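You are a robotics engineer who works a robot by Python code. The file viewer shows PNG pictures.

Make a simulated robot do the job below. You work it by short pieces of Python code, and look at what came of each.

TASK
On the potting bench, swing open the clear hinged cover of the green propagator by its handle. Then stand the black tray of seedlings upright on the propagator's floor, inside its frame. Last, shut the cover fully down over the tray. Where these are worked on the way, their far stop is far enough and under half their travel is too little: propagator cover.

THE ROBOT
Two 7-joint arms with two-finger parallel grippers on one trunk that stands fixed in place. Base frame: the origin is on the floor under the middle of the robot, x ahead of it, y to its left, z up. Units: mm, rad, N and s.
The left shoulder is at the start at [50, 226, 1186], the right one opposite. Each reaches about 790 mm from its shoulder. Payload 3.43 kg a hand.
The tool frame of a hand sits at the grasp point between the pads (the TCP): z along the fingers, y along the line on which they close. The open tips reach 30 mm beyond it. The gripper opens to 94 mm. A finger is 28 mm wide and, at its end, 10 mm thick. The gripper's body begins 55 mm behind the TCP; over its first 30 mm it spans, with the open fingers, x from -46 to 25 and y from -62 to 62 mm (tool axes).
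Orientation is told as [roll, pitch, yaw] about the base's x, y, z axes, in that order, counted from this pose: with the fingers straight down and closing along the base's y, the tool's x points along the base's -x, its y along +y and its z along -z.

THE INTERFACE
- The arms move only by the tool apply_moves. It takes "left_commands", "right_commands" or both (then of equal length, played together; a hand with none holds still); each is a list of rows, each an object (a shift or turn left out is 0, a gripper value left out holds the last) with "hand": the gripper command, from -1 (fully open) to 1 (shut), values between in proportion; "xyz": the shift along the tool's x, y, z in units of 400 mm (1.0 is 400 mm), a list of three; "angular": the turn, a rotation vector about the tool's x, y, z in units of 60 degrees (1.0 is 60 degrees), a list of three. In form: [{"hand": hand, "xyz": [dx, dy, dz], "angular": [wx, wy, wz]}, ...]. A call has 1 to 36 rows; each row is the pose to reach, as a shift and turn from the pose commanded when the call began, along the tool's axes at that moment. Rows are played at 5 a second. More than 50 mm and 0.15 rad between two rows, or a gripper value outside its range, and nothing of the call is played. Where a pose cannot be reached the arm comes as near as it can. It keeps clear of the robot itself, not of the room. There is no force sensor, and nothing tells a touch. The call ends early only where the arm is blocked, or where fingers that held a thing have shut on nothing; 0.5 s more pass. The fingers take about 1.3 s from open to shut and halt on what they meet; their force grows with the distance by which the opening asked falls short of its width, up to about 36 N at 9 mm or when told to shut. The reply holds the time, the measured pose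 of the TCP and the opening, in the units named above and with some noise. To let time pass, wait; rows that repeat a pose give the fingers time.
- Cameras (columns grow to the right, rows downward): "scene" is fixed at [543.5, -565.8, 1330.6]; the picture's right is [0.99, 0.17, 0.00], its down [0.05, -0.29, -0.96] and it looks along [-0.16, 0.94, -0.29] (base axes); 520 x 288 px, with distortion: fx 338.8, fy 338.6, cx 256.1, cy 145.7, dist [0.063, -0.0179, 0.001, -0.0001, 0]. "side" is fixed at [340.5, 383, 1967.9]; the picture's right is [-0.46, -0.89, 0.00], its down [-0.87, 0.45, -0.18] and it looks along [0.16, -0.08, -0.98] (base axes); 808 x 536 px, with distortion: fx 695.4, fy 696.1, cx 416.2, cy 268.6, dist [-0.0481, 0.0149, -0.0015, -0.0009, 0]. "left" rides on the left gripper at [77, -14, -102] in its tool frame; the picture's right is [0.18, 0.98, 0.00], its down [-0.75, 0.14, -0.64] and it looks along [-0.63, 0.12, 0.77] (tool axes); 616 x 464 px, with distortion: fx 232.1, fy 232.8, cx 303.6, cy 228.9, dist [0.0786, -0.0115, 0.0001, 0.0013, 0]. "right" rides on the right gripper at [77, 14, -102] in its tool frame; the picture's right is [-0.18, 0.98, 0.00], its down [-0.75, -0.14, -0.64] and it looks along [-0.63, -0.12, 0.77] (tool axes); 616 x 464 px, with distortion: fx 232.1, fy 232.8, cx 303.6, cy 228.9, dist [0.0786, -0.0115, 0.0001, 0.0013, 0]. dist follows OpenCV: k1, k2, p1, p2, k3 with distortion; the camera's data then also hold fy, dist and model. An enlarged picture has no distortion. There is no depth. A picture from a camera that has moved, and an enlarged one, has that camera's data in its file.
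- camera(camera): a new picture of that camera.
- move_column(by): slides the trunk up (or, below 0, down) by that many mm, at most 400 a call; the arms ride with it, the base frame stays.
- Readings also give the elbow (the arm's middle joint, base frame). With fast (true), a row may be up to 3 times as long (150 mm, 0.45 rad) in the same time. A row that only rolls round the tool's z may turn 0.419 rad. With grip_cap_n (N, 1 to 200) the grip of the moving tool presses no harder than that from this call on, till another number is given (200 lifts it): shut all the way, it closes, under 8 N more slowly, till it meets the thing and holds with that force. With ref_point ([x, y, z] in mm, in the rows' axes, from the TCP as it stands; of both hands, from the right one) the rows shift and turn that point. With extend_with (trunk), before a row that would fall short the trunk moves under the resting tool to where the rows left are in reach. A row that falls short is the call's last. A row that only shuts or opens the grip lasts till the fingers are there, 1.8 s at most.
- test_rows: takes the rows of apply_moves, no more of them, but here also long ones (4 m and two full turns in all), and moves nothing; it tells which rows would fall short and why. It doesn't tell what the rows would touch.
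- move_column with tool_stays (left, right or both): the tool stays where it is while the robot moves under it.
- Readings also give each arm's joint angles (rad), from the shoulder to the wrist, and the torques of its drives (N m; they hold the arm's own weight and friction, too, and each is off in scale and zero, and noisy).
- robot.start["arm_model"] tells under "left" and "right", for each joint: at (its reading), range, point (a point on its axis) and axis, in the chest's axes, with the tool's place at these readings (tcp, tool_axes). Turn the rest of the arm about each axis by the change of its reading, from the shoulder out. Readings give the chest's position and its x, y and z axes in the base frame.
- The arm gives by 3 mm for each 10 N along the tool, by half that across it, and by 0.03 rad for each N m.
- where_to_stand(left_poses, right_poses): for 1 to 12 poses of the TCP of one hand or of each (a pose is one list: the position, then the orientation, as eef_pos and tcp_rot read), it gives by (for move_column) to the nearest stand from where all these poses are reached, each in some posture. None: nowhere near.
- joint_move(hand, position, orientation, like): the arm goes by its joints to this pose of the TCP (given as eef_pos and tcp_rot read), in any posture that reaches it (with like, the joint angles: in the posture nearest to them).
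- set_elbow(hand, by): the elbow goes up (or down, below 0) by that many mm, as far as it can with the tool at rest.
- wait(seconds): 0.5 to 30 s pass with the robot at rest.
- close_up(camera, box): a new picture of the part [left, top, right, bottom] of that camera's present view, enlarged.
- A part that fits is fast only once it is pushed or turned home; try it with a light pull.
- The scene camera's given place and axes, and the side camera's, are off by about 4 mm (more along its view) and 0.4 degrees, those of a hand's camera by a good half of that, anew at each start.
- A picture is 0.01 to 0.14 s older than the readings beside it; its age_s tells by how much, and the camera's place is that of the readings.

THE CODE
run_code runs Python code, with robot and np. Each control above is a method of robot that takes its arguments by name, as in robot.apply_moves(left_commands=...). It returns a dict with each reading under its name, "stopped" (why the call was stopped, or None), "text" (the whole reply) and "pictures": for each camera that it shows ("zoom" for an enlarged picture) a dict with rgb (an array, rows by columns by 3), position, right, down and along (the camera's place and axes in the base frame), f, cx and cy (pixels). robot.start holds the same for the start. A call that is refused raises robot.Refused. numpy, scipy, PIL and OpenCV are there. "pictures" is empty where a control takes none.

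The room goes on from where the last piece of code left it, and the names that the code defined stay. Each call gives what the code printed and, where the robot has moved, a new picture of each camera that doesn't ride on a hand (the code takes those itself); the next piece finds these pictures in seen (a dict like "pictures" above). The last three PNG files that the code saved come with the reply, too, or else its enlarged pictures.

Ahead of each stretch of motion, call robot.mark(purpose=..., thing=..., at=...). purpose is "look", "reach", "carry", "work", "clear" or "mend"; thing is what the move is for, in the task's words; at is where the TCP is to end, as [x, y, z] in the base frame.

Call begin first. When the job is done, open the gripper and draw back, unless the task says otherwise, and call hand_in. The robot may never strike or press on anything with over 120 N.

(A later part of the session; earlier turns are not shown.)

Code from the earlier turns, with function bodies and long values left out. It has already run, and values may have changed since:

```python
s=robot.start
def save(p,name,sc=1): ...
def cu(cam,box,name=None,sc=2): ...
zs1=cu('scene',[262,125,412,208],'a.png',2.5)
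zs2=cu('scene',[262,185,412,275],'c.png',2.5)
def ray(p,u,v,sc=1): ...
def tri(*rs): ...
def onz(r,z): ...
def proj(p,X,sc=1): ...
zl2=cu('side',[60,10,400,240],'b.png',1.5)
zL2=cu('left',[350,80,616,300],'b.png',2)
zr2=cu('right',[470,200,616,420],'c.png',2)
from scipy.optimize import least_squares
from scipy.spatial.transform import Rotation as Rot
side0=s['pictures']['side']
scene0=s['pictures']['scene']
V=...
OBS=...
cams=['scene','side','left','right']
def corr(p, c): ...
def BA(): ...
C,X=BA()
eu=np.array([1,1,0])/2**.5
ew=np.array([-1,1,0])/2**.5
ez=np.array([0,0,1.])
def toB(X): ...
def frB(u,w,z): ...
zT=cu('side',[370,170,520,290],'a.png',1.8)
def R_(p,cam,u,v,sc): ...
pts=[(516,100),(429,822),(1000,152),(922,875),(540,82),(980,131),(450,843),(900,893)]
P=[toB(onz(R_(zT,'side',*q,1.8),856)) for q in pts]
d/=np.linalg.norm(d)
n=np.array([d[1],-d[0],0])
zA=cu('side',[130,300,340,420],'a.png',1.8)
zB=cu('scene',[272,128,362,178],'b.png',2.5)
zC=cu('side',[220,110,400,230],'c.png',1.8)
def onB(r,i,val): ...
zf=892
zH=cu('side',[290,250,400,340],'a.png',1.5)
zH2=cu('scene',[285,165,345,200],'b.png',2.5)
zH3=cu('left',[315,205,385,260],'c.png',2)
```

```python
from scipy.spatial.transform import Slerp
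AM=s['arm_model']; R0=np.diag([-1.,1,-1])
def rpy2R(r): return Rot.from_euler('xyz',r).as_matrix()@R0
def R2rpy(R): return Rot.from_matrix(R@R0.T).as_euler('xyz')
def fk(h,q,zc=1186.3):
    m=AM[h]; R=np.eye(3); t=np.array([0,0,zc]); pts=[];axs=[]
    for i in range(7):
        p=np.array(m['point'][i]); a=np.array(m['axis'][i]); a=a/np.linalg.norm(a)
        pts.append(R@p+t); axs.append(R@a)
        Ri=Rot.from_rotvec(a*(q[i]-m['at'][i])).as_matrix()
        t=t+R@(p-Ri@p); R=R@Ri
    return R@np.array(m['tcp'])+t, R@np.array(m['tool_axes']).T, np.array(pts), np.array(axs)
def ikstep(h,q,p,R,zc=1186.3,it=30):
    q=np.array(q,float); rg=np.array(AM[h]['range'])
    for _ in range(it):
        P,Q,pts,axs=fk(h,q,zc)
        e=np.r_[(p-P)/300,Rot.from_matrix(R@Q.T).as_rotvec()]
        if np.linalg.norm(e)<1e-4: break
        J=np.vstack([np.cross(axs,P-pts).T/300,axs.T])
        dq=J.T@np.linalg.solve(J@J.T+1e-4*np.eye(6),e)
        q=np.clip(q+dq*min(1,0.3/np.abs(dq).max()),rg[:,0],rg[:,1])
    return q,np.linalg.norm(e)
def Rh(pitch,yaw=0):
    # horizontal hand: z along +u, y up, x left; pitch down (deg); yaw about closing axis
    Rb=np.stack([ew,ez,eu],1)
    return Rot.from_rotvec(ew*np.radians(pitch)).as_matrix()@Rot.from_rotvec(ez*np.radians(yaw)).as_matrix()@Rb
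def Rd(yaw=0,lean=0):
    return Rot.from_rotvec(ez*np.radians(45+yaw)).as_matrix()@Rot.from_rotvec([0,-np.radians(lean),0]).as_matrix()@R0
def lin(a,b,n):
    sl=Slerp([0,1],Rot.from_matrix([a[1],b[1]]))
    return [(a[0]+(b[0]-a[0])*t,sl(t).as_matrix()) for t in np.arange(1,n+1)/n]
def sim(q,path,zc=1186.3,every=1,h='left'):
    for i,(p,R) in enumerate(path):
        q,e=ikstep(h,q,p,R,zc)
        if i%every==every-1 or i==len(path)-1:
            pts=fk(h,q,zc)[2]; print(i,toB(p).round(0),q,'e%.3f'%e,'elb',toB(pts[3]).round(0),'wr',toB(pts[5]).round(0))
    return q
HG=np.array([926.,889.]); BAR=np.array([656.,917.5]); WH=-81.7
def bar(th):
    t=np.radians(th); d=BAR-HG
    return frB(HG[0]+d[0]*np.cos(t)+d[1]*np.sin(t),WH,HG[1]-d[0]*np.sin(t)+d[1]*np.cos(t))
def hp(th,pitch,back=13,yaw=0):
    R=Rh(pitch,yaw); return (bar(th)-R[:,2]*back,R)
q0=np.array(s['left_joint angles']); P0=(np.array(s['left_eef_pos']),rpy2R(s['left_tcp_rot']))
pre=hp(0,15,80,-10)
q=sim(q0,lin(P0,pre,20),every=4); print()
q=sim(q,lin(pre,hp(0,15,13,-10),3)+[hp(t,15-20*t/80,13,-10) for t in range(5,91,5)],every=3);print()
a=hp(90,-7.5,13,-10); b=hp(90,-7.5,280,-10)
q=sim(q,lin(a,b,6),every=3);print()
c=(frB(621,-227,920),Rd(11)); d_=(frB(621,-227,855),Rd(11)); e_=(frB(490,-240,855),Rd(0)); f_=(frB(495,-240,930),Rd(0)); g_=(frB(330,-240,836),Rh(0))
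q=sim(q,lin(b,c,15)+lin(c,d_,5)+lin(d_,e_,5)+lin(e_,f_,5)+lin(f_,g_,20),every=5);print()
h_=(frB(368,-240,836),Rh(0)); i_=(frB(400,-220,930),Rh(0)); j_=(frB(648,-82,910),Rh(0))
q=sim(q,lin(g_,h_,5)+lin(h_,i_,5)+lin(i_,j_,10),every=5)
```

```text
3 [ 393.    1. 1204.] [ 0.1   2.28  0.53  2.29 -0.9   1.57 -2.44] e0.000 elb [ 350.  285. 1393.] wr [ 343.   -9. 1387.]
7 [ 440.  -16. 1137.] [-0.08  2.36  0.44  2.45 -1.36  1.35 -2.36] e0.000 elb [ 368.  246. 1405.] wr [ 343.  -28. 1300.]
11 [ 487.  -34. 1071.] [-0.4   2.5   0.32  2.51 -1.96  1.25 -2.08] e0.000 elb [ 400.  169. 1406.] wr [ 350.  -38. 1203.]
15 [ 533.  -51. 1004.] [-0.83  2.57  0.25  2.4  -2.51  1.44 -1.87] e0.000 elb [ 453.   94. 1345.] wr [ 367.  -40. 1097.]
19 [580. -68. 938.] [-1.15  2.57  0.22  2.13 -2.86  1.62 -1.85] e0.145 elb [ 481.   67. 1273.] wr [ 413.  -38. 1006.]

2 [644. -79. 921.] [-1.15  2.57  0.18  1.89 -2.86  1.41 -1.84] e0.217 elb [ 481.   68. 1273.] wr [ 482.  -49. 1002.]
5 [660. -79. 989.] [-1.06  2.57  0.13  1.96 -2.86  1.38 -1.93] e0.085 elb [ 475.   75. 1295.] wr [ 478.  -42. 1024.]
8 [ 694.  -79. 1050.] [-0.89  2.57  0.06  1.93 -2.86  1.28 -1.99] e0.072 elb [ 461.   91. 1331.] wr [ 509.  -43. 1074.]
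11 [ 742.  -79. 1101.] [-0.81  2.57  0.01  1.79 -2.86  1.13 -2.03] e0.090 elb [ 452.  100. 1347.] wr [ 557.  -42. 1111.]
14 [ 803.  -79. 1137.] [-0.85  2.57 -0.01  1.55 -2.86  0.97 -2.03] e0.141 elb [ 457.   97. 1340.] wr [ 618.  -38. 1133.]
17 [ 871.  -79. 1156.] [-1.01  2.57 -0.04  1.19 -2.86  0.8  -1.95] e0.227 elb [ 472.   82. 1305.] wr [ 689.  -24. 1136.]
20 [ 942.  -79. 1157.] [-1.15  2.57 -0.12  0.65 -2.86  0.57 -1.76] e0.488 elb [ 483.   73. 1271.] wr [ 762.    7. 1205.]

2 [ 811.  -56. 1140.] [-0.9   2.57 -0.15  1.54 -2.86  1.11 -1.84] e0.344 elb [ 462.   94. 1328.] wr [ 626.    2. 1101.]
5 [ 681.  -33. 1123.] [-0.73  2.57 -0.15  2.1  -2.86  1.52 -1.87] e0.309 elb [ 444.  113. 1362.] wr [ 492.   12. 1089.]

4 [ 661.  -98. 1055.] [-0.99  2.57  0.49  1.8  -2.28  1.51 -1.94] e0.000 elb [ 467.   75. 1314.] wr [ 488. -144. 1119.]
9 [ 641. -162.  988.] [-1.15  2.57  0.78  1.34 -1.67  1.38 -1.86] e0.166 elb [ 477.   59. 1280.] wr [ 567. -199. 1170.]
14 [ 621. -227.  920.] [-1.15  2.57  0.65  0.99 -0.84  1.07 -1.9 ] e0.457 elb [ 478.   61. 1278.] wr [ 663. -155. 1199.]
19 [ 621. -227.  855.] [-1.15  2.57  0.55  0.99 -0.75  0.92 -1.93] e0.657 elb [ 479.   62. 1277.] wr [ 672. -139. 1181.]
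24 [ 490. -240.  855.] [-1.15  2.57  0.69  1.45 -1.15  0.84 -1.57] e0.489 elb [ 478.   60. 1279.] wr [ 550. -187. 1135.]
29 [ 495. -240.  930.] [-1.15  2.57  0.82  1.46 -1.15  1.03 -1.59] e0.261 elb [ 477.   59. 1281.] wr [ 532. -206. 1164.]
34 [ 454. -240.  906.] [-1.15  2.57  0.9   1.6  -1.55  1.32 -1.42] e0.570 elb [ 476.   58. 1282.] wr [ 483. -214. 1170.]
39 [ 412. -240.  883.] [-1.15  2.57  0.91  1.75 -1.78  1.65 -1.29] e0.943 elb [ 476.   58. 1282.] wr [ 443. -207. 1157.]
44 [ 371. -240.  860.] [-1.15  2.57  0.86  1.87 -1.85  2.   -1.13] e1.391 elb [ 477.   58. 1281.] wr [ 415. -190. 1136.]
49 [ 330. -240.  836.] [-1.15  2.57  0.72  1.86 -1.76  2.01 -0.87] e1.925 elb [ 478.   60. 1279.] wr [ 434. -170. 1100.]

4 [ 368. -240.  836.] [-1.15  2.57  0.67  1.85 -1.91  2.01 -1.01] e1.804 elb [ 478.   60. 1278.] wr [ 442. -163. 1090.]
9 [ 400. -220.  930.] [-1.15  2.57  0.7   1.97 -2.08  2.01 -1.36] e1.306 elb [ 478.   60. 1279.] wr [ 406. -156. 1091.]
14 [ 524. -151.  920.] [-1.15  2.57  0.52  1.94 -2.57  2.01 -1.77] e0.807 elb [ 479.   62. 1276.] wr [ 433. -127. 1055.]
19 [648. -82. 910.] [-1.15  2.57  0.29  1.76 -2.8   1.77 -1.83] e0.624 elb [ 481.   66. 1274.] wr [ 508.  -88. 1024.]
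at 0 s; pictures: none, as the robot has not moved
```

```python
def ik_like(h,p,R,like,zc=1186.3,w=0.01):
    rg=np.array(AM[h]['range']); like=np.array(like,float)
    def f(q):
        P,Q,_,_=fk(h,q,zc); return np.r_[(p-P)/300,Rot.from_matrix(R@Q.T).as_rotvec(),w*(q-like)]
    o=least_squares(f,np.clip(like,rg[:,0]+.01,rg[:,1]-.01),bounds=(rg[:,0],rg[:,1]))
    return o.x,np.linalg.norm(o.fun[:6])
def allik(p,R,h='left',zc=1186.3,n=60):
    rg=np.array(AM[h]['range']); rng=np.random.default_rng(0); out=[]
    for _ in range(n):
        q,e=ik_like(h,p,R,rng.uniform(rg[:,0],rg[:,1])*0.8,zc,0.002)
        if e<1e-3 and all(np.linalg.norm(q-o)>0.45 for o in out): out.append(q)
    out.sort(key=lambda q:(np.sign(q[5]),fk(h,q,zc)[2][3][2]))
    for q in out: print('  ',q,'elb',toB(fk(h,q,zc)[2][3]).round(0))
for nm,P_ in [('handle',hp(0,15,13,-10)),('open',hp(80,-5,13,-10)),('drag',d_),('grasp',h_),('place',j_)]:
    print(nm); allik(*P_)
CMD={'left':P0,'right':(np.array(s['right_eef_pos']),rpy2R(s['right_tcp_rot']))}
def rows(path,hand=None,h='left',base=None):
    p0,Rc=base or CMD[h]; out=[]
    for i,(p,R) in enumerate(path):
        r={'xyz':(Rc.T@(p-p0)/400).tolist(),'angular':(Rot.from_matrix(Rc.T@R).as_rotvec()/np.radians(60)).tolist()}
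        g=hand[i] if isinstance(hand,(list,tuple,np.ndarray)) else hand
        if g is not None: r['hand']=float(g)
        out.append(r)
    return out
print(robot.test_rows(left_commands=rows(lin(P0,pre,15)+[hp(t,15-20*t/80,13,-10) for t in range(0,91,10)]))['text'])
```

```text
handle
   [ 0.09 -0.14  0.34  1.88 -0.52 -0.64 -1.18] elb [203.  66. 888.]
   [ 0.02  0.19  0.08  1.88 -0.61 -0.83 -0.75] elb [255. 146. 889.]
   [ 0.23 -0.4   0.6   1.88 -0.31 -0.52 -1.69] elb [176. -10. 914.]
   [ 0.14  0.78 -0.45  1.88 -0.51 -1.17 -0.12] elb [376. 235. 969.]
   [ 0.51  1.04 -1.    1.88 -0.37 -1.32  0.21] elb [ 439.  238. 1044.]
   [ 0.95  1.1  -1.56  1.88 -0.26 -1.39  0.43] elb [ 470.  219. 1096.]
   [ 1.71  0.86 -2.57  1.88  0.01 -1.45  0.92] elb [ 499.  137. 1197.]
   [ 1.69 -0.4   2.54  1.88  0.59 -0.98  2.26] elb [ 319. -153. 1203.]
   [ 0.06 -0.02  0.24  1.88  2.57  0.71  2.14] elb [220.  98. 884.]
   [ 0.23 -0.4   0.6   1.88  2.83  0.52  1.45] elb [176. -10. 914.]
   [ 0.14  0.76 -0.43  1.88  2.63  1.16  3.  ] elb [373. 234. 966.]
   [ 0.55  1.05 -1.05  1.88  2.78  1.33 -2.91] elb [ 442.  236. 1049.]
   [ 1.71 -0.38  2.57  1.88 -2.55  1.   -0.91] elb [ 325. -150. 1208.]
open
   [ 0.96  0.34  0.35  1.01 -0.37 -0.35 -1.35] elb [ 443.   28. 1038.]
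   [ 0.93  0.61 -0.14  1.01 -0.46 -0.47 -0.71] elb [ 466.   95. 1051.]
   [ 1.12  0.11  0.84  1.01 -0.02 -0.29 -2.26] elb [ 423.  -38. 1067.]
   [ 1.14  0.89 -0.9   1.01 -0.37 -0.61 -0.12] elb [ 489.  149. 1113.]
   [ 1.36  0.95 -1.35  1.01 -0.29 -0.66  0.13] elb [ 495.  157. 1151.]
   [ 1.7   0.93 -1.98  1.01 -0.17 -0.71  0.44] elb [ 498.  151. 1203.]
   [ 1.67  0.    1.94  1.01  0.46 -0.48  2.35] elb [ 423.  -77. 1210.]
   [ 1.86  0.86 -2.35  1.01 -0.09 -0.73  0.64] elb [ 495.  136. 1233.]
   [-1.15  2.41  0.41  1.01  0.02 -0.74  0.87] elb [ 489.  109. 1264.]
   [ 1.94  0.22  2.57  1.01  0.35 -0.63  1.72] elb [ 448.  -19. 1278.]
   [0.98 0.29 0.45 1.01 2.82 0.34 1.64] elb [ 438.   14. 1040.]
   [ 1.02  0.8  -0.6   1.01  2.72  0.57  2.83] elb [ 482.  135. 1087.]
   [ 1.29  0.    1.21  1.01 -2.86  0.32  0.17] elb [ 416.  -70. 1109.]
   [ 1.51 -0.03  1.63  1.01 -2.7   0.41 -0.43] elb [ 417.  -84. 1167.]
   [ 1.94  0.22  2.57  1.01 -2.79  0.63 -1.43] elb [ 448.  -19. 1278.]
drag
   [ 0.94  0.07  0.07  0.76 -0.01 -1.71  0.88] elb [ 394.  -41. 1025.]
   [ 0.98  0.26 -0.43  0.76  0.5  -1.66  1.07] elb [ 425.   -7. 1036.]
   [ 1.04 -0.16  0.72  0.76 -0.68 -1.62  0.63] elb [ 360.  -90. 1046.]
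   [ 1.16  0.44 -1.13  0.76  1.13 -1.48  1.24] elb [ 460.   17. 1082.]
   [ 1.29  0.47 -1.48  0.76  1.42 -1.36  1.28] elb [ 469.   17. 1109.]
   [ 1.32 -0.28  1.58  0.76 -1.46 -1.34  0.48] elb [ 353. -126. 1113.]
   [ 1.53  0.41 -2.16  0.76  2.01 -1.13  1.24] elb [ 471.   -2. 1162.]
   [ 1.56 -0.19  2.29  0.76 -2.13 -1.09  0.54] elb [ 377. -119. 1171.]
   [ 1.06  0.37 -0.78  0.76 -2.31  1.58 -1.97] elb [ 445.    9. 1056.]
   [ 1.15 -0.24  1.11  0.76  2.1   1.51 -2.6 ] elb [ 351. -111. 1074.]
   [ 1.21  0.45 -1.26  0.76 -1.9   1.44 -1.88] elb [ 464.   18. 1091.]
   [ 1.35  0.47 -1.66  0.76 -1.57  1.3  -1.86] elb [ 472.   15. 1124.]
   [ 1.49  0.43 -2.05  0.76 -1.23  1.17 -1.88] elb [ 472.    3. 1154.]
   [ 1.61  0.33 -2.48  0.76 -0.81  1.04 -1.97] elb [ 463.  -20. 1183.]
   [ 1.63 -0.11  2.57  0.76  0.71  1.01 -2.52] elb [ 393. -107. 1188.]
grasp
   [ 0.19 -0.08 -0.94  1.27 -1.44 -1.71  0.13] elb [216.  47. 893.]
   [ 0.04 -0.22 -0.67  1.27 -1.73 -1.49  0.13] elb [158.  48. 894.]
   [-0.07 -0.4  -0.41  1.27 -2.03 -1.29  0.2 ] elb [105.  36. 909.]
   [ 0.43  0.03 -1.3   1.27 -1.06 -1.96  0.21] elb [281.  25. 912.]
   [ 0.25 -0.04 -1.03  1.27  1.8   1.78 -3.  ] elb [234.  43. 895.]
   [ 0.01 -0.26 -0.61  1.27  1.35  1.45 -3.  ] elb [146.  47. 896.]
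place
   [ 0.1  -0.14  0.27  1.66 -1.49 -0.52 -0.29] elb [202.  63. 888.]
   [ 0.09  0.39 -0.26  1.66 -1.13 -1.06 -0.09] elb [306. 170. 907.]
   [ 0.22 -0.4   0.57  1.66 -1.8  -0.23 -0.23] elb [173.  -8. 913.]
   [ 0.28  0.7  -0.69  1.66 -0.88 -1.36  0.12] elb [384. 199. 960.]
   [ 0.47  0.83 -1.    1.66 -0.72 -1.5   0.26] elb [422. 197. 997.]
   [ 0.83  0.9  -1.51  1.66 -0.5  -1.64  0.46] elb [ 462.  177. 1050.]
   [ 1.09  0.89 -1.86  1.66 -0.33 -1.71  0.62] elb [ 480.  154. 1085.]
   [ 1.53  0.64 -2.57  1.66  0.11 -1.76  1.03] elb [ 493.   69. 1160.]
   [ 0.12 -0.21  0.34  1.66  1.6   0.45  2.85] elb [193.  45. 892.]
   [ 0.07  0.28 -0.14  1.66  1.94  0.95  3.  ] elb [281. 153. 896.]
   [ 0.41  0.79 -0.9   1.66  2.37  1.46 -2.93] elb [411. 199. 985.]
   [ 0.65  0.88 -1.26  1.66  2.53  1.58 -2.78] elb [ 445.  189. 1025.]
left hand would fall short: row 15, 16, 17, 18, 19, 20, 21, 22, 23, 24, 25 (row 15: joint 1, 2, 5 at its end (1 is at the shoulder); short by 14.0 mm and 0.052 rad; another posture of the arm reaches the last pose; with extend_with the robot looks for a place from which the rows are in reach)
at 0 s; pictures: scene, side
```

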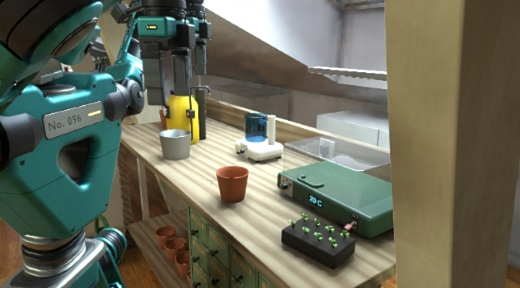

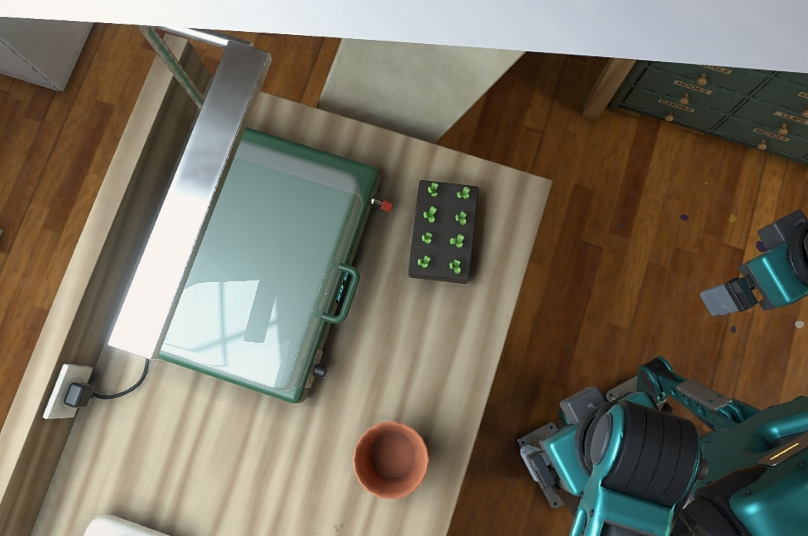

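```python
def pl(P): return [float(v) for v in np.r_[P[0],R2rpy(P[1])]]
for yw in (0,-10,-20):
    print(yw,robot.where_to_stand(left_poses=[pl((frB(368,-240,836),Rh(0,yw))),pl((frB(320,-240,836),Rh(0,yw))),pl(d_),pl(j_),pl(hp(0,15,13,-10)),pl(hp(88,-7,13,-10))])['text'])
pre=hp(0,22,130,-10)
qp,e=ik_like('left',*pre,[0.2,0.9,-0.6,2.1,-0.5,-1.3,0],w=0.003); print(qp,e,toB(pre[0]))
for t in np.linspace(0,1,11):
    P,Q,pts,_=fk('left',q0+(qp-q0)*t); L=P0[0]+(pre[0]-P0[0])*t
    print(P.round(0),toB(P).round(0),'z',Q[:,2],'elb',toB(pts[3]).round(0),'wr',toB(pts[5]).round(0),np.linalg.norm(np.cross(P-P0[0],(pre[0]-P0[0])/np.linalg.norm(pre[0]-P0[0]))).round(0))
q=sim(qp,lin(pre,hp(0,15,13,-10),3)+[hp(t,15-20*t/80,13,-10) for t in range(5,91,5)],every=3);print()
q=sim(q,lin(a:=hp(90,-7.5,13,-10),b:=hp(90,-7.5,280,-10),6),every=3);print()
e_=(frB(475,-250,855),Rd(-10)); f_=(frB(480,-250,930),Rd(-10)); g_=(frB(330,-230,836),Rh(0,-10)); h_=(frB(368,-235,836),Rh(0,-10))
q=sim(q,lin(b,c:=(frB(621,-227,920),Rd(11)),15)+lin(c,d_,5)+lin(d_,e_,5)+lin(e_,f_,5)+lin(f_,g_,20),every=5);print()
q=sim(q,lin(g_,h_,5)+lin(h_,i_,5)+lin(i_,j_,10),every=5)
```

```text
0 by: None
-10 by: None
-20 by: None
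[ 0.12  0.94 -0.58  2.33 -0.35 -1.59 -0.1 ] 6.551833954977912e-06 [537.3  -59.13 965.46]
[ 232.  257. 1272.] [ 346.   18. 1272.] z [ 0. -0. -1.] elb [ 334.  303. 1390.] wr [ 346.   18. 1462.] 1.0
[ 278.  230. 1254.] [ 359.  -34. 1254.] z [ 0.12 -0.36 -0.92] elb [ 360.  315. 1358.] wr [ 392.   31. 1429.] 47.0
[ 325.  209. 1251.] [ 377.  -82. 1251.] z [ 0.26 -0.64 -0.72] elb [ 382.  323. 1322.] wr [ 429.   39. 1388.] 92.0
[ 371.  203. 1256.] [ 406. -119. 1256.] z [ 0.42 -0.8  -0.44] elb [ 400.  327. 1283.] wr [ 457.   44. 1340.] 132.0
[ 415.  215. 1259.] [ 446. -141. 1259.] z [ 0.58 -0.8  -0.16] elb [ 413.  329. 1242.] wr [ 475.   44. 1289.] 163.0
[ 454.  243. 1249.] [ 493. -150. 1249.] z [ 0.75 -0.66  0.07] elb [ 422.  326. 1200.] wr [ 481.   40. 1236.] 182.0
[ 483.  279. 1219.] [ 539. -145. 1219.] z [ 0.89 -0.42  0.18] elb [ 426.  320. 1158.] wr [ 476.   31. 1184.] 187.0
[ 498.  313. 1169.] [ 573. -131. 1169.] z [ 0.98 -0.14  0.17] elb [ 425.  311. 1116.] wr [ 461.   19. 1137.] 172.0
[ 493.  338. 1104.] [ 587. -110. 1104.] z [0.99 0.13 0.05] elb [ 418.  299. 1075.] wr [ 436.    5. 1095.] 134.0
[ 467.  346. 1032.] [ 575.  -85. 1032.] z [ 0.92  0.36 -0.15] elb [ 407.  283. 1037.] wr [ 403.  -10. 1061.] 75.0
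[422. 338. 965.] [537. -59. 965.] z [ 0.77  0.52 -0.37] elb [ 391.  265. 1001.] wr [ 364.  -26. 1036.] 0.0
2 [644. -79. 921.] [ 0.23  0.88 -0.61  1.88 -0.46 -1.23 -0.01] e0.000 elb [400. 240. 993.] wr [463. -46. 969.]
5 [660. -79. 989.] [ 0.31  0.94 -0.55  1.96 -0.38 -1.27 -0.11] e0.000 elb [ 417.  242. 1014.] wr [ 476.  -46. 1025.]
8 [ 694.  -79. 1050.] [ 0.43  0.98 -0.51  1.93 -0.3  -1.23 -0.21] e0.000 elb [ 434.  236. 1034.] wr [ 508.  -46. 1075.]
11 [ 742.  -79. 1101.] [ 0.58  0.99 -0.5   1.79 -0.25 -1.11 -0.3 ] e0.000 elb [ 449.  221. 1049.] wr [ 556.  -46. 1113.]
14 [ 803.  -79. 1137.] [ 0.75  0.94 -0.52  1.54 -0.25 -0.93 -0.37] e0.000 elb [ 463.  194. 1061.] wr [ 616.  -46. 1137.]
17 [ 871.  -79. 1156.] [ 0.94  0.84 -0.54  1.17 -0.35 -0.67 -0.38] e0.000 elb [ 477.  151. 1075.] wr [ 684.  -46. 1144.]
20 [ 942.  -79. 1157.] [ 1.22  0.61 -0.46  0.5  -1.   -0.27  0.02] e0.000 elb [ 486.   70. 1116.] wr [ 756.  -46. 1133.]

2 [ 811.  -56. 1140.] [ 0.62  0.91 -0.36  1.52 -0.46 -0.79 -0.31] e0.000 elb [ 451.  202. 1041.] wr [ 626.  -23. 1116.]
5 [ 681.  -33. 1123.] [ 0.18  1.06 -0.22  2.08 -0.49 -1.16 -0.21] e0.000 elb [ 414.  277. 1041.] wr [ 496.   -0. 1099.]

4 [ 661.  -98. 1055.] [ 0.59  0.45 -0.34  1.8  -0.58 -1.74 -0.16] e0.000 elb [404.  94. 967.] wr [ 488. -144. 1119.]
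9 [ 641. -162.  988.] [ 0.83  0.08 -0.1   1.33 -0.54 -1.95  0.25] e0.000 elb [378. -27. 996.] wr [ 545. -223. 1140.]
14 [ 621. -227.  920.] [ 1.02 -0.05  0.34  0.88 -0.33 -1.86  0.74] e0.000 elb [ 379.  -72. 1044.] wr [ 621. -227. 1110.]
19 [ 621. -227.  855.] [ 0.97 -0.04  0.36  0.76 -0.32 -1.69  0.76] e0.000 elb [ 376.  -63. 1029.] wr [ 621. -227. 1045.]
24 [ 475. -250.  855.] [ 0.6  -0.29  0.15  1.37 -0.35 -1.94  0.52] e0.000 elb [263. -64. 957.] wr [ 475. -250. 1045.]
29 [ 480. -250.  930.] [ 0.76 -0.4   0.32  1.45 -0.61 -2.01  0.34] e0.099 elb [ 262. -102.  994.] wr [ 489. -242. 1119.]
34 [ 442. -245.  906.] [ 0.49 -0.39 -0.12  1.56 -0.78 -1.97  0.24] e0.000 elb [218. -65. 949.] wr [ 372. -280. 1080.]
39 [ 405. -240.  883.] [ 0.29 -0.28 -0.5   1.59 -0.99 -1.85  0.17] e0.000 elb [199. -11. 913.] wr [ 269. -280. 1010.]
44 [ 367. -235.  860.] [ 0.17 -0.12 -0.82  1.53 -1.21 -1.76  0.15] e0.000 elb [204.  42. 893.] wr [ 189. -251.  923.]
49 [ 330. -230.  836.] [ 0.13  0.02 -1.09  1.43 -1.43 -1.68  0.1 ] e0.000 elb [222.  82. 886.] wr [ 143. -197.  836.]

4 [ 368. -235.  836.] [ 0.18  0.07 -1.04  1.42 -1.38 -1.62  0.11] e0.000 elb [242.  82. 888.] wr [ 181. -202.  836.]
9 [ 400. -220.  930.] [ 0.24  0.07 -0.93  1.68 -1.37 -1.74 -0.19] e0.000 elb [256.  69. 893.] wr [ 210. -220.  930.]
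14 [ 524. -151.  920.] [ 0.21  0.38 -0.73  1.78 -1.15 -1.54 -0.1 ] e0.000 elb [318. 143. 908.] wr [ 334. -151.  920.]
19 [648. -82. 910.] [ 0.21  0.63 -0.56  1.66 -0.95 -1.28  0.06] e0.000 elb [364. 195. 943.] wr [458. -82. 910.]
at 0 s; pictures: scene, side
```

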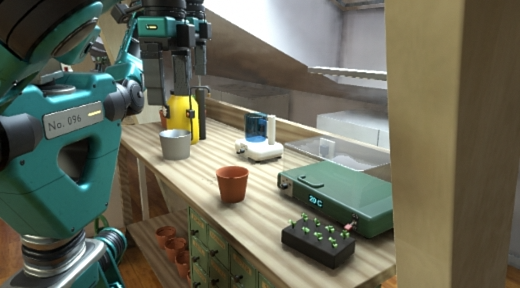

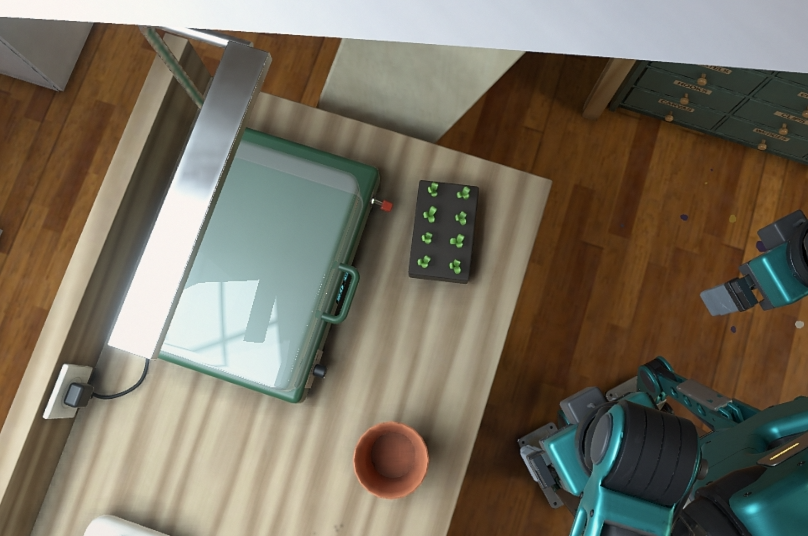

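```python
def wts(Ps,h='left'): return robot.where_to_stand(**{h+'_poses':[pl(P) for P in Ps]})['text']
T={'handle':hp(0,15,13,-10),'o70':hp(70,-3,13,-10),'o80':hp(80,-5,13,-10),'o88':hp(88,-7,13,-10),'drag0':d_,'drag0up':c,'drag1':e_,'place':j_}
for yw in (0,-10,-20,-30):
    T['g%d'%yw]=(frB(368,-240,836),Rh(0,yw)); T['pg%d'%yw]=(frB(368,-240,836)-45*Rh(0,yw)[:,2],Rh(0,yw))
for k,P in T.items(): print(k,wts([P]))
for k,P in {'g':(frB(368,-240,836),Rh(0)),'pg':(frB(320,-240,836),Rh(0)),'place':(frB(648,-140,910),Rh(0)),'place2':(frB(648,-100,925),Rh(0))}.items(): print('right',k,wts([P],'right'))
```

```text
handle by: 0.0
o70 by: 0.0
o80 by: 0.0
o88 by: None
drag0 by: -100.0
drag0up by: 0.0
drag1 by: -100.0
place by: 0.0
g0 by: -100.0
pg0 by: -100.0
g-10 by: 0.0
pg-10 by: 0.0
g-20 by: 0.0
pg-20 by: 0.0
g-30 by: 0.0
pg-30 by: 0.0
right g by: 0.0
right pg by: 0.0
right place by: None
right place2 by: None
at 0 s; pictures: scene, side
```

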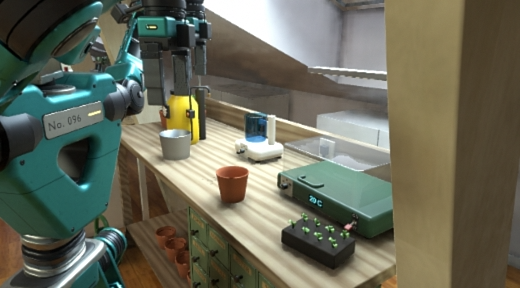

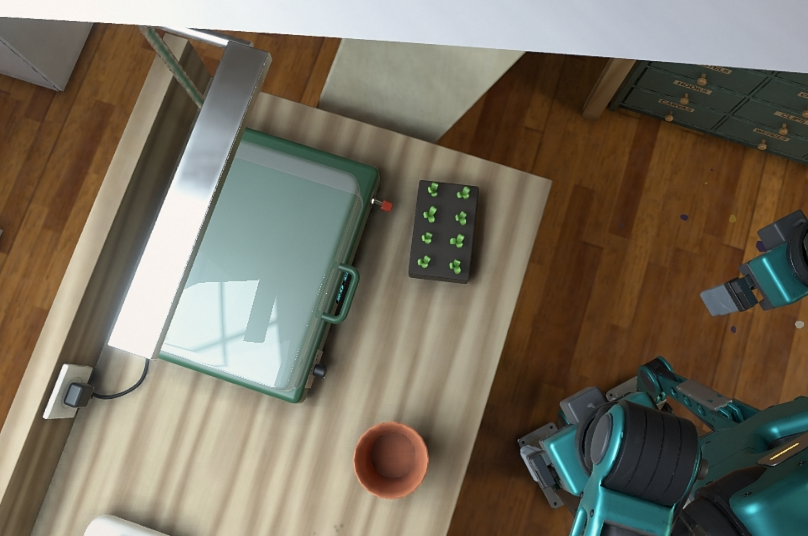

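```python
pre=hp(0,18,110,-10)
qp,e=ik_like('left',*pre,[0.3,1.05,-0.75,2.2,-0.4,-1.5,0],w=0.003); print(qp,e)
robot.mark(purpose='reach',thing='propagator cover handle',at=hp(0,10,13,-10)[0].tolist())
def rep(r,h='left'):
    global LAST; LAST=r
    p=np.array(r[h+'_eef_pos']); R=rpy2R(r[h+'_tcp_rot']); pc,Rc=CMD[h]
    print('t',r['clock'],'stopped',r['stopped'],'B',toB(p),'errTool',Rc.T@(p-pc),'rot',np.degrees(Rot.from_matrix(Rc.T@R).as_rotvec()),'w',r[h+'_gripper_width'])
    print('  q',r[h+'_joint angles'],'tau',r[h+'_joint torques'],'elbB',toB(r[h+'_elbow']).round(0),'chest',r['chest position'])
r=robot.joint_move(hand='left',position=pre[0].tolist(),orientation=R2rpy(pre[1]).tolist(),like=qp.tolist())
CMD['left']=pre; rep(r); print(r['text'])
l1=robot.camera(camera='left')['pictures']['left']; save(l1,'a.png',2)
```

```text
[ 0.24  1.01 -0.77  2.24 -0.41 -1.56  0.05] 1.3692120803240089e-06
t 4.7 stopped None B [552.39 -64.06 951.1 ] errTool [-1.55 -0.06 -0.33] rot [ 0.12  0.01 -0.26] w 94.2
  q [0.202, 0.993, -0.731, 2.246, -0.417, -1.55, 0.03] tau [7.11, 5.42, 4.95, 3.87, -0.99, -0.06, -0.08] elbB [ 407.  266. 1015.] chest [0.4, 0.5, 1185.9]
clock: 4.7
left_eef_pos: [435.9, 345.3, 951.1]
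left_tcp_rot: [1.259, -0.058, -0.95]
left_gripper_width: 94.2
left_joint angles: [0.202, 0.993, -0.731, 2.246, -0.417, -1.55, 0.03]
left_joint torques: [7.11, 5.42, 4.95, 3.87, -0.99, -0.06, -0.08]
left_elbow: [99.2, 476.0, 1015.0]
right_eef_pos: [282.4, 5.7, 1256.5]
right_tcp_rot: [0.0, 0.001, 0.0]
right_gripper_width: 94.3
right_joint angles: [2.169, 0.23, -1.299, 1.724, -0.908, 1.831, -1.473]
right_joint torques: [9.59, 1.98, 5.02, -3.32, 0.06, 0.08, -0.01]
right_elbow: [294.3, -275.8, 1356.7]
trunk travel left (down, up): [-213.0, 53.0]
chest position: [0.4, 0.5, 1185.9]
chest axes: [[1.0, 0.0, 0.0], [0.0, 1.0, 0.0], [0.0, 0.0, 1.0]]
at 5 s; pictures: scene, side, a.png
```

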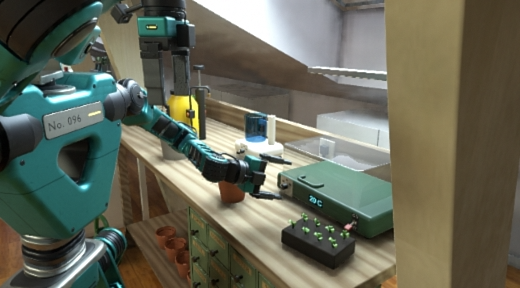

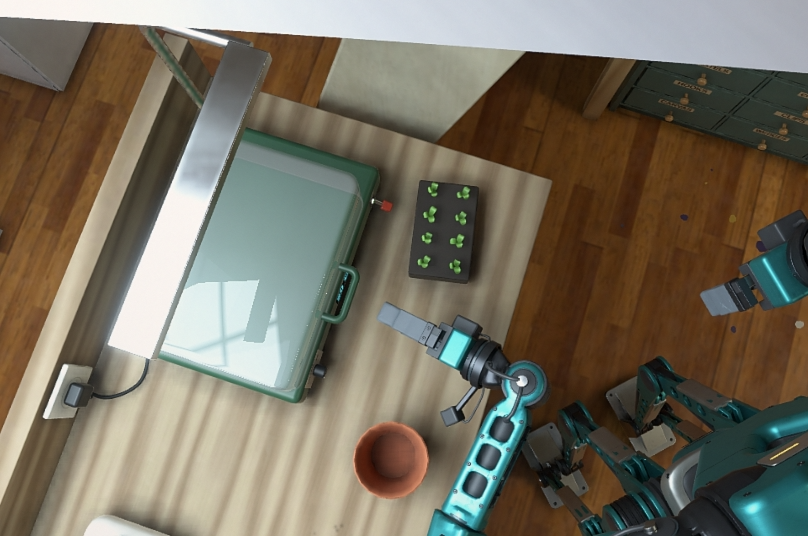

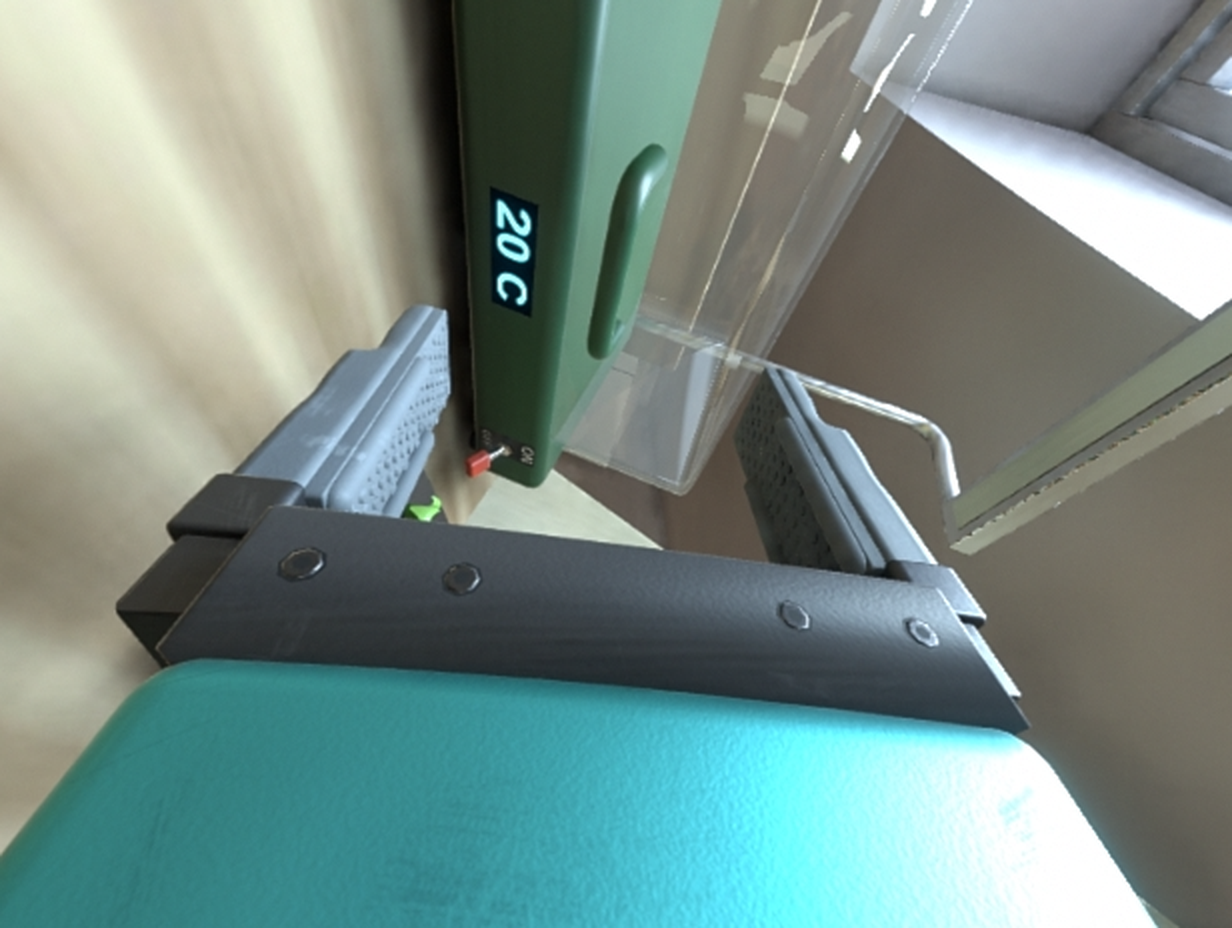

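```python
V['l1']=(l1,2,'left')
for n,q in {'dBL':(490,187),'dTL':(539,205),'dTR':(532,318),'dBR':(492,302),'sw':(478,462)}.items():
    print(n,proj(corr(l1,C['left']),X[n],2)[0],q); OBS[n].append(('l1',)+q)
C,X=BA()
for n in ('hL','hR','dTL','bench','tA','tC','lampF'): print(n,toB(X[n]))
za=cu('left',[200,50,420,260],'a.png',2)
zb=cu('side',[300,250,560,430],'b.png',1.7)
zc=cu('scene',[200,135,340,215],'c.png',2.5)
```

```text
dBL [493.05 191.55] (490, 187)
dTL [539.39 210.58] (539, 205)
dTR [531.82 320.49] (532, 318)
dBR [493.63 303.5 ] (492, 302)
sw [480.08 465.93] (478, 462)
scene [ 0.03 -0.32 -0.54] [-2.45  0.97  1.58]
side [-0.07 -0.1  -0.04] [-1.79 -2.39 -1.17]
left [-0.    0.01 -0.08] [0.25 0.24 2.15]
right [-0.02  0.05  0.02] [ 0.15  0.22 -1.76]
dTL [533.67 432.29 869.2 ] [('zs2', [1.0, -0.0]), ('zL', [-0.0, -0.0]), ('zr', [1.0, -1.0]), ('l1', [-1.0, 1.0])]
dTR [575.17 389.14 869.61] [('zs2', [-1.0, 0.0]), ('zL', [-1.0, 1.0]), ('zr', [1.0, 1.0]), ('l1', [-1.0, -0.0])]
dBR [575.3  389.95 844.92] [('zs2', [-0.0, -0.0]), ('zL', [-0.0, -0.0]), ('zr', [-1.0, 1.0]), ('l1', [0.0, -1.0])]
dBL [533.53 432.48 844.73] [('zs2', [1.0, -0.0]), ('zL', [0.0, -1.0]), ('zr', [-1.0, -0.0]), ('l1', [1.0, 0.0])]
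kTL [433.36 531.34 887.48] [('zs1', [0.0, -0.0]), ('zr', [-1.0, 1.0]), ('zt1', [0.0, 2.0])]
kTR [476.66 488.64 887.62] [('zs1', [-0.0, -0.0]), ('zr', [-0.0, -0.0]), ('zt1', [-0.0, -0.0])]
kBR [477.38 489.24 824.58] [('zs1', [0.0, -0.0]), ('zr', [-0.0, 0.0]), ('zL', [-0.0, -0.0]), ('zt1', [-0.0, 1.0])]
kBL [433.16 533.46 824.07] [('zs1', [-0.0, -0.0]), ('zr', [0.0, -1.0]), ('zt1', [-0.0, -1.0])]
sTL [566.17 893.5  928.57] [('zs1', [2.0, -1.0]), ('zL2', [0.0, -1.0]), ('side0', [0.0, 1.0])]
sTR [624.54 836.01 927.94] [('zs1', [0.0, -0.0]), ('zL2', [-1.0, 0.0]), ('side0', [-0.0, 1.0])]
tA [600.63 136.78 855.61] [('zt1', [-1.0, 1.0]), ('zs2', [-0.0, 0.0]), ('zL', [-1.0, 1.0])]
tB [655.36 217.6  854.8 ] [('zt1', [3.0, 0.0]), ('zs2', [1.0, -0.0]), ('zL', [2.0, 0.0])]
tC [468.48 225.98 855.76] [('zt1', [-0.0, -1.0]), ('zs2', [1.0, -1.0]), ('zL', [-0.0, -1.0])]
tD [522.77 306.17 855.2 ] [('zt1', [3.0, -0.0]), ('zs2', [0.0, 2.0]), ('zL', [1.0, 1.0]), ('zr', [3.0, -1.0])]
tCb [469.5  224.44 818.34] [('zs2', [1.0, -1.0]), ('zL', [1.0, -0.0]), ('zr', [-4.0, -1.0])]
sw [643.48 286.38 846.82] [('zt1', [-0.0, 1.0]), ('zs2', [0.0, 1.0]), ('zL', [0.0, 0.0]), ('l1', [1.0, 1.0])]
hR [573.33 401.03 916.73] [('zt1', [-0.0, -2.0]), ('zs1', [-4.0, 1.0]), ('zL', [0.0, 0.0]), ('zr', [0.0, 1.0])]
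hL [516.25 458.06 916.78] [('zt1', [-1.0, -2.0]), ('zs1', [-2.0, 0.0]), ('zL', [-0.0, -0.0]), ('zr', [0.0, -0.0])]
bench [562.82   8.96 809.48] [('zr', [-0.0, 0.0]), ('side0', [-0.0, 0.0])]
lampF [ 502.63  613.6  1247.84] [('zt1', [-0.0, -0.0]), ('zl', [-1.0, 0.0])]
lampB [ 536.5   647.54 1248.13] [('zt1', [-0.0, -0.0]), ('zl', [-1.0, 0.0])]
lampR [ 757.6   358.05 1245.65] [('zl2', [-0.0, 0.0]), ('zr2', [-0.0, 0.0])]
hL [688.94 -41.15 916.78]
hR [ 688.98 -121.83  916.73]
dTL [683.03 -71.69 869.2 ]
bench [ 404.31 -391.64  809.48]
tA [ 521.43 -327.99  855.61]
tC [ 491.06 -171.47  855.76]
lampF [ 789.3    78.47 1247.84]
a.png (462, 616, 3) 529.5 294.4 391.2
b.png (539, 808, 3) 2071.9 362.1 55.2
c.png (289, 520, 3) 1226.3 210.0 38.6
at 5 s; pictures: a.png, b.png, c.png
```

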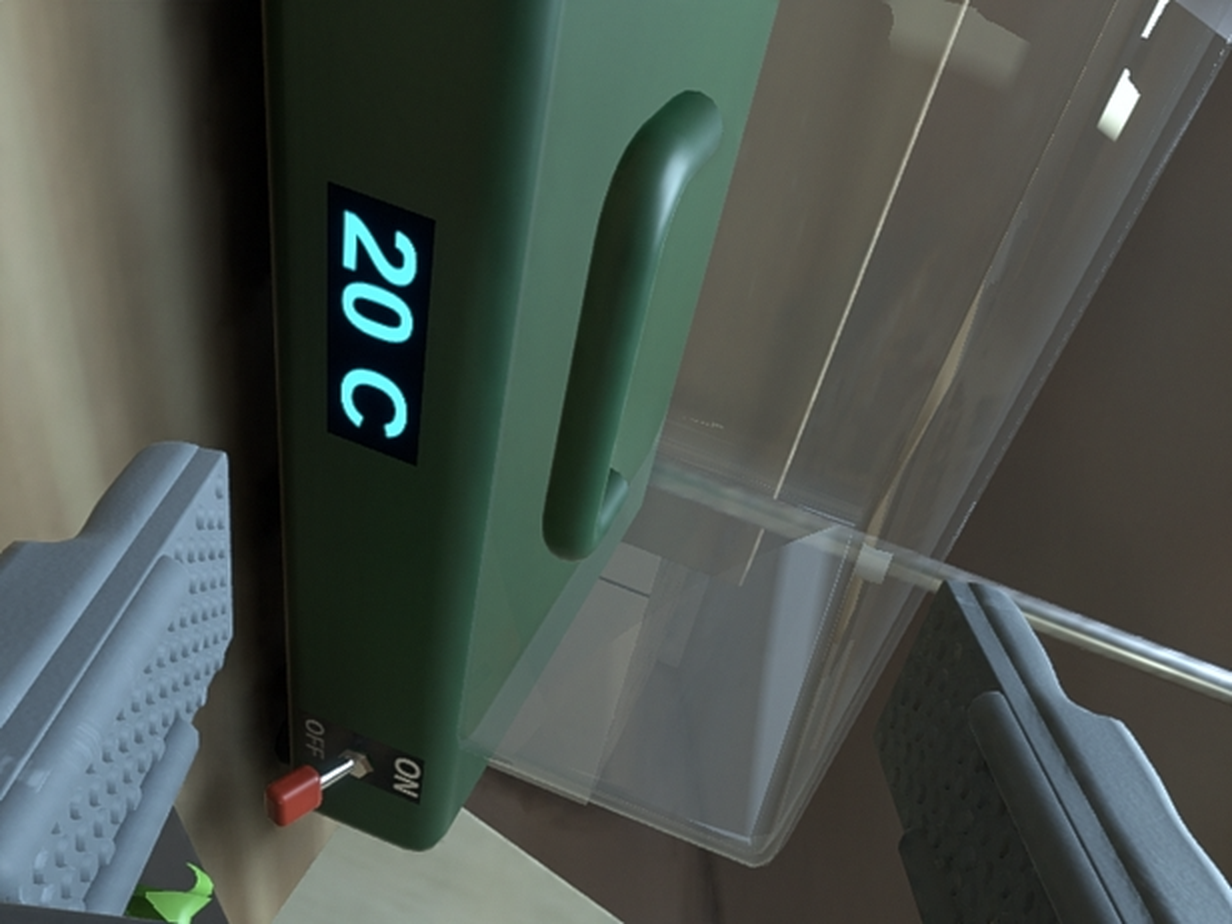

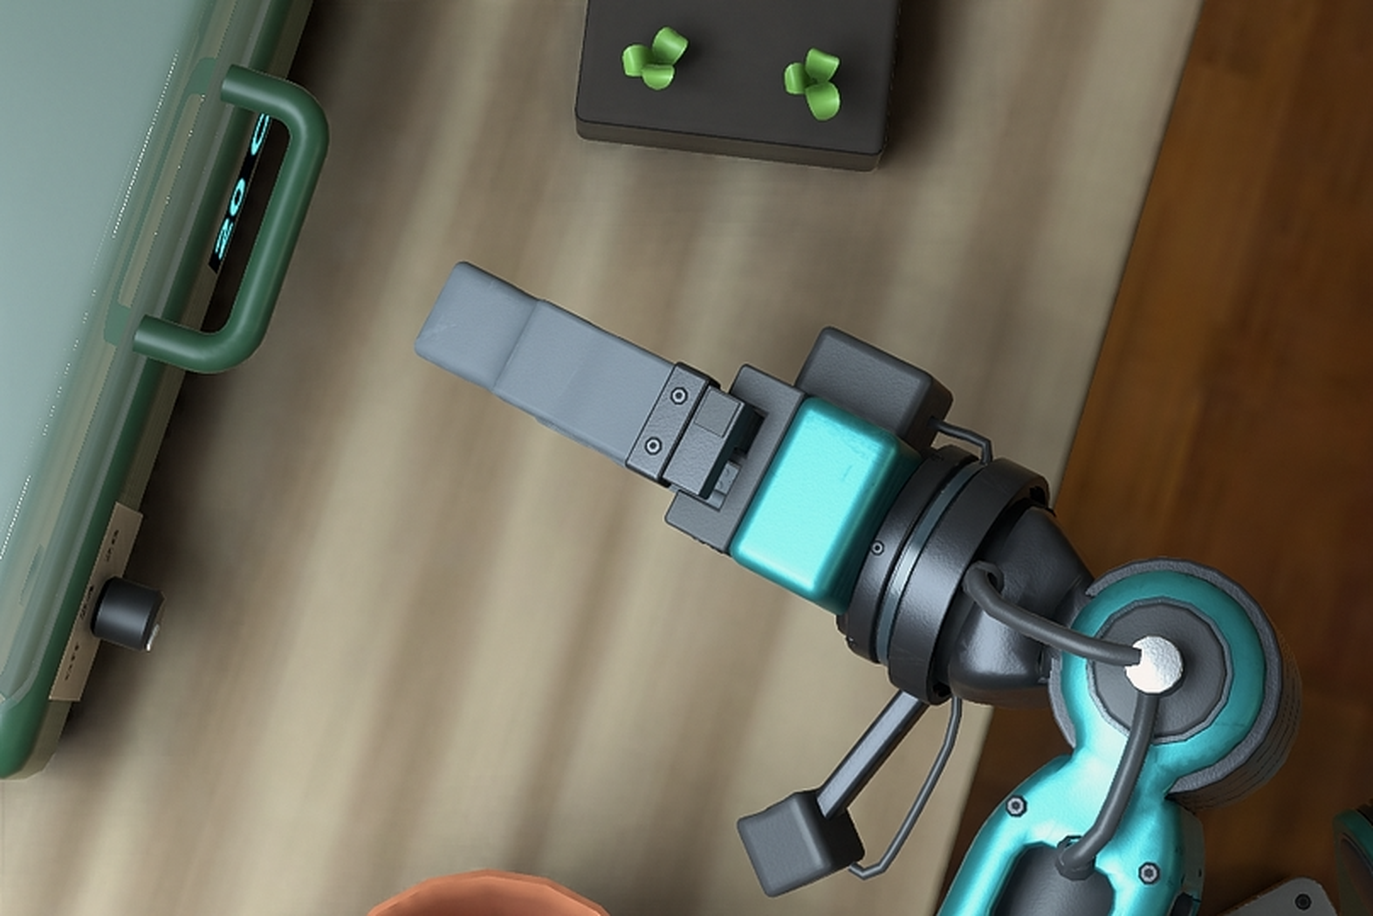

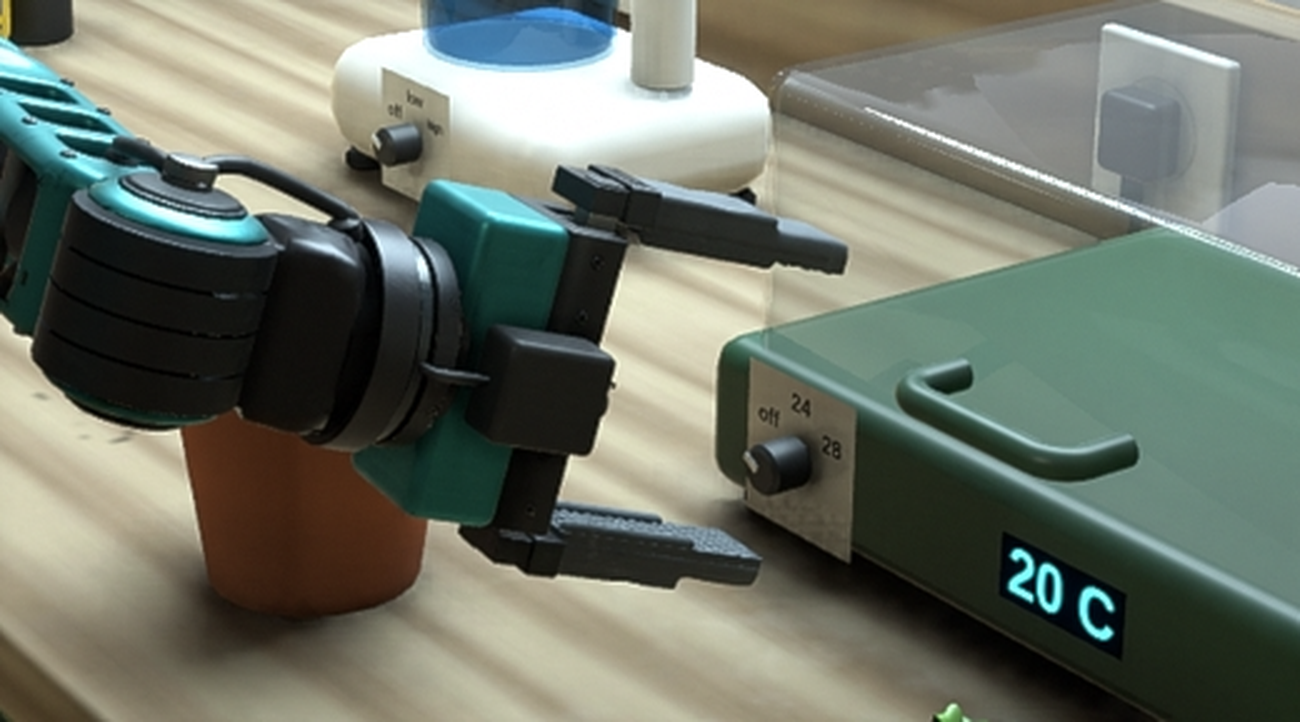

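```python
pm=np.array(LAST['left_eef_pos']); Rm=rpy2R(LAST['left_tcp_rot'])
V.update({'zb':(zb,1.7,'side'),'zc':(zc,2.5,'scene'),'za':(za,2,'left')})
KN=[('zb',(-14,56,29.5),(462,261)),('zb',(14,56,29.5),(414,349)),('zc',(-14,57,30),(848,245)),('zc',(-14,47,30),(843,274)),('zc',(-14,-47,30),(762,559)),('zc',(-14,-57,30),(757,584)),
('za',(14,-47,30),(227,451)),('za',(-14,-47,30),(232,640)),('za',(14,47,30),(945,580)),('za',(-14,47,30),(876,738))]
KN=[(v,pm+Rm@np.array(t,float),q) for v,t,q in KN]
for v,P,q in KN: print(v,proj(corr(V[v][0],C[V[v][2]]),P,V[v][1])[0]-q)
for n,q in {'dBL':(329,182),'dTL':(436,220),'dTR':(417,465),'dBR':(327,431)}.items(): OBS[n].append(('za',)+q)
def BA(verbose=False):
    names=list(OBS)
    X0=np.array([tri(*[ray(V[v][0],u,w,V[v][1]) for v,u,w in OBS[n]])[0] for n in names])
    def f(x):
        C=dict(zip(cams,x[:24].reshape(4,6))); X=x[24:].reshape(-1,3); r=[]
        for c in cams:
            k=1 if c in('scene','side') else 0.55
            r+=list(C[c][:3]/(np.radians(0.3)*k))+list(C[c][3:]/(np.array([3,3,5])*k))
        P={v:corr(V[v][0],C[V[v][2]]) for v in V}
        for n,Xn in zip(names,X):
            for v,u,w in OBS[n]: r+=list((proj(P[v],Xn,V[v][1])[0]-[u,w])/(V[v][1]*1.0))
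        for v,Pk,q in KN:
            mmpx=V[v][0]['f']*V[v][1]/np.linalg.norm(Pk-V[v][0]['position'])
            r+=list((proj(P[v],Pk,V[v][1])[0]-q)/(mmpx*1.0))
        return np.array(r)
    o=least_squares(f,np.r_[np.zeros(24),X0.ravel()],x_scale='jac',loss='soft_l1')
    C=dict(zip(cams,o.x[:24].reshape(4,6))); X=dict(zip(names,o.x[24:].reshape(-1,3)))
    for c in cams: print(c,np.degrees(C[c][:3]),C[c][3:])
    return C,X
C,X=BA()
for v,P,q in KN: print(v,proj(corr(V[v][0],C[V[v][2]]),P,V[v][1])[0]-q)
for n in X: print(n,toB(X[n]))
```

```text
zb [ 3.78 -0.17]
zb [5.33 1.42]
zc [ 0.92 -1.66]
zc [-2.57 -0.86]
zc [-0.48 -8.85]
zc [-3.78 -4.71]
za [20.62 13.42]
za [19.43  6.85]
za [-4.11  4.75]
za [-6.25  3.92]
scene [ 0.02 -0.32 -0.43] [-2.27  0.09  8.02]
side [-0.12 -0.07  0.01] [-1.54 -2.82  3.97]
left [ 0.02 -0.07 -0.06] [0.99 0.61 5.3 ]
right [-0.03  0.07  0.03] [ 0.92  0.09 -0.71]
zb [ 0.15 -0.37]
zb [1.53 1.74]
zc [2.47 0.94]
zc [-1.03  1.95]
zc [ 1.03 -4.14]
zc [-2.28  0.2 ]
za [8.2  3.54]
za [8.77 1.93]
za [-0.24 -2.14]
za [-4.02  0.98]
dTL [681.17 -71.96 871.53]
dTR [ 680.4  -131.18  871.54]
dBR [ 680.57 -130.99  846.94]
dBL [681.05 -71.88 847.11]
kTL [680.62  68.23 889.3 ]
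kTR [680.98   7.77 889.43]
kBR [681.79   7.57 826.96]
kBL [681.89  69.86 826.33]
sTL [1028.44  228.63  929.52]
sTR [1028.93  147.38  928.92]
tA [ 520.82 -326.16  857.68]
tB [ 615.99 -307.95  856.78]
tC [ 490.78 -170.7   857.99]
tD [ 585.21 -152.65  857.31]
tCb [ 490.5  -172.51  820.79]
sw [ 655.96 -251.32  848.82]
hR [ 687.26 -121.7   918.26]
hL [687.25 -41.59 918.38]
bench [ 404.03 -389.74  812.  ]
lampF [ 787.5    76.99 1246.87]
lampB [ 835.17   77.02 1247.1 ]
lampR [ 786.32 -281.48 1245.57]
at 5 s; pictures: none, as the robot has not moved
```

```python
KN=KN[:6]; C,X=BA(); print(toB(X['hR']),toB(X['bench']),toB(X['tC']))
HG=np.array([927.,889.]); BAR=np.array([657.,917.5])
def ease(n): t=np.arange(1,n+1)/n; return t*t*(3-2*t)
def seg(a,b,n,ts=None):
    sl=Slerp([0,1],Rot.from_matrix([a[1],b[1]]))
    return [(a[0]+(b[0]-a[0])*t,sl(min(t,1)).as_matrix()) for t in (ease(n) if ts is None else ts)]
def G(w): return 1-w/47.1
def go(path,hand=None,**kw):
    r=robot.apply_moves(left_commands=rows(path,hand),**kw); CMD['left']=path[-1]; rep(r)
    if r['stopped']: print(r['text'])
    return r
def test(path,hand=None): print(robot.test_rows(left_commands=rows(path,hand))['text'])
def pit(th): return 10-15*th/80
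g0=hp(0,10,13,-10)
test(seg(pre,g0,9)+[hp(t,pit(t),13,-10) for t in range(5,91,5)])
go(seg(pre,g0,9),G(32))
za=cu('left',[200,50,420,260],'a.png',1.5)
zc=cu('scene',[240,150,350,215],'c.png',2.5)
```

```text
scene [ 0.04 -0.36 -0.42] [-1.95  0.32  4.63]
side [-0.16 -0.09 -0.04] [-1.28 -3.45  1.04]
left [ 0.02 -0.01 -0.07] [0.54 0.4  3.12]
right [-0.    0.07  0.04] [ 0.34  0.09 -1.73]
[ 687.8  -121.39  917.71] [ 403.86 -390.44  810.64] [ 490.58 -170.74  857.19]
every row is in reach
t 6.7 stopped None B [644.74 -80.75 918.4 ] errTool [-1.19 -1.24  0.79] rot [-0.01  0.02 -0.34] w 32.3
  q [0.311, 0.925, -0.766, 1.84, -0.559, -1.26, 0.133] tau [8.65, 6.6, 5.92, 4.17, -0.92, -0.04, -0.01] elbB [ 412.  237. 1006.] chest [-0.4, 1.2, 1187.5]
a.png (462, 616, 3) 529.5 294.4 391.2
c.png (289, 520, 3) 1509.0 87.5 -19.0
at 7 s; pictures: scene, side, a.png, c.png
```

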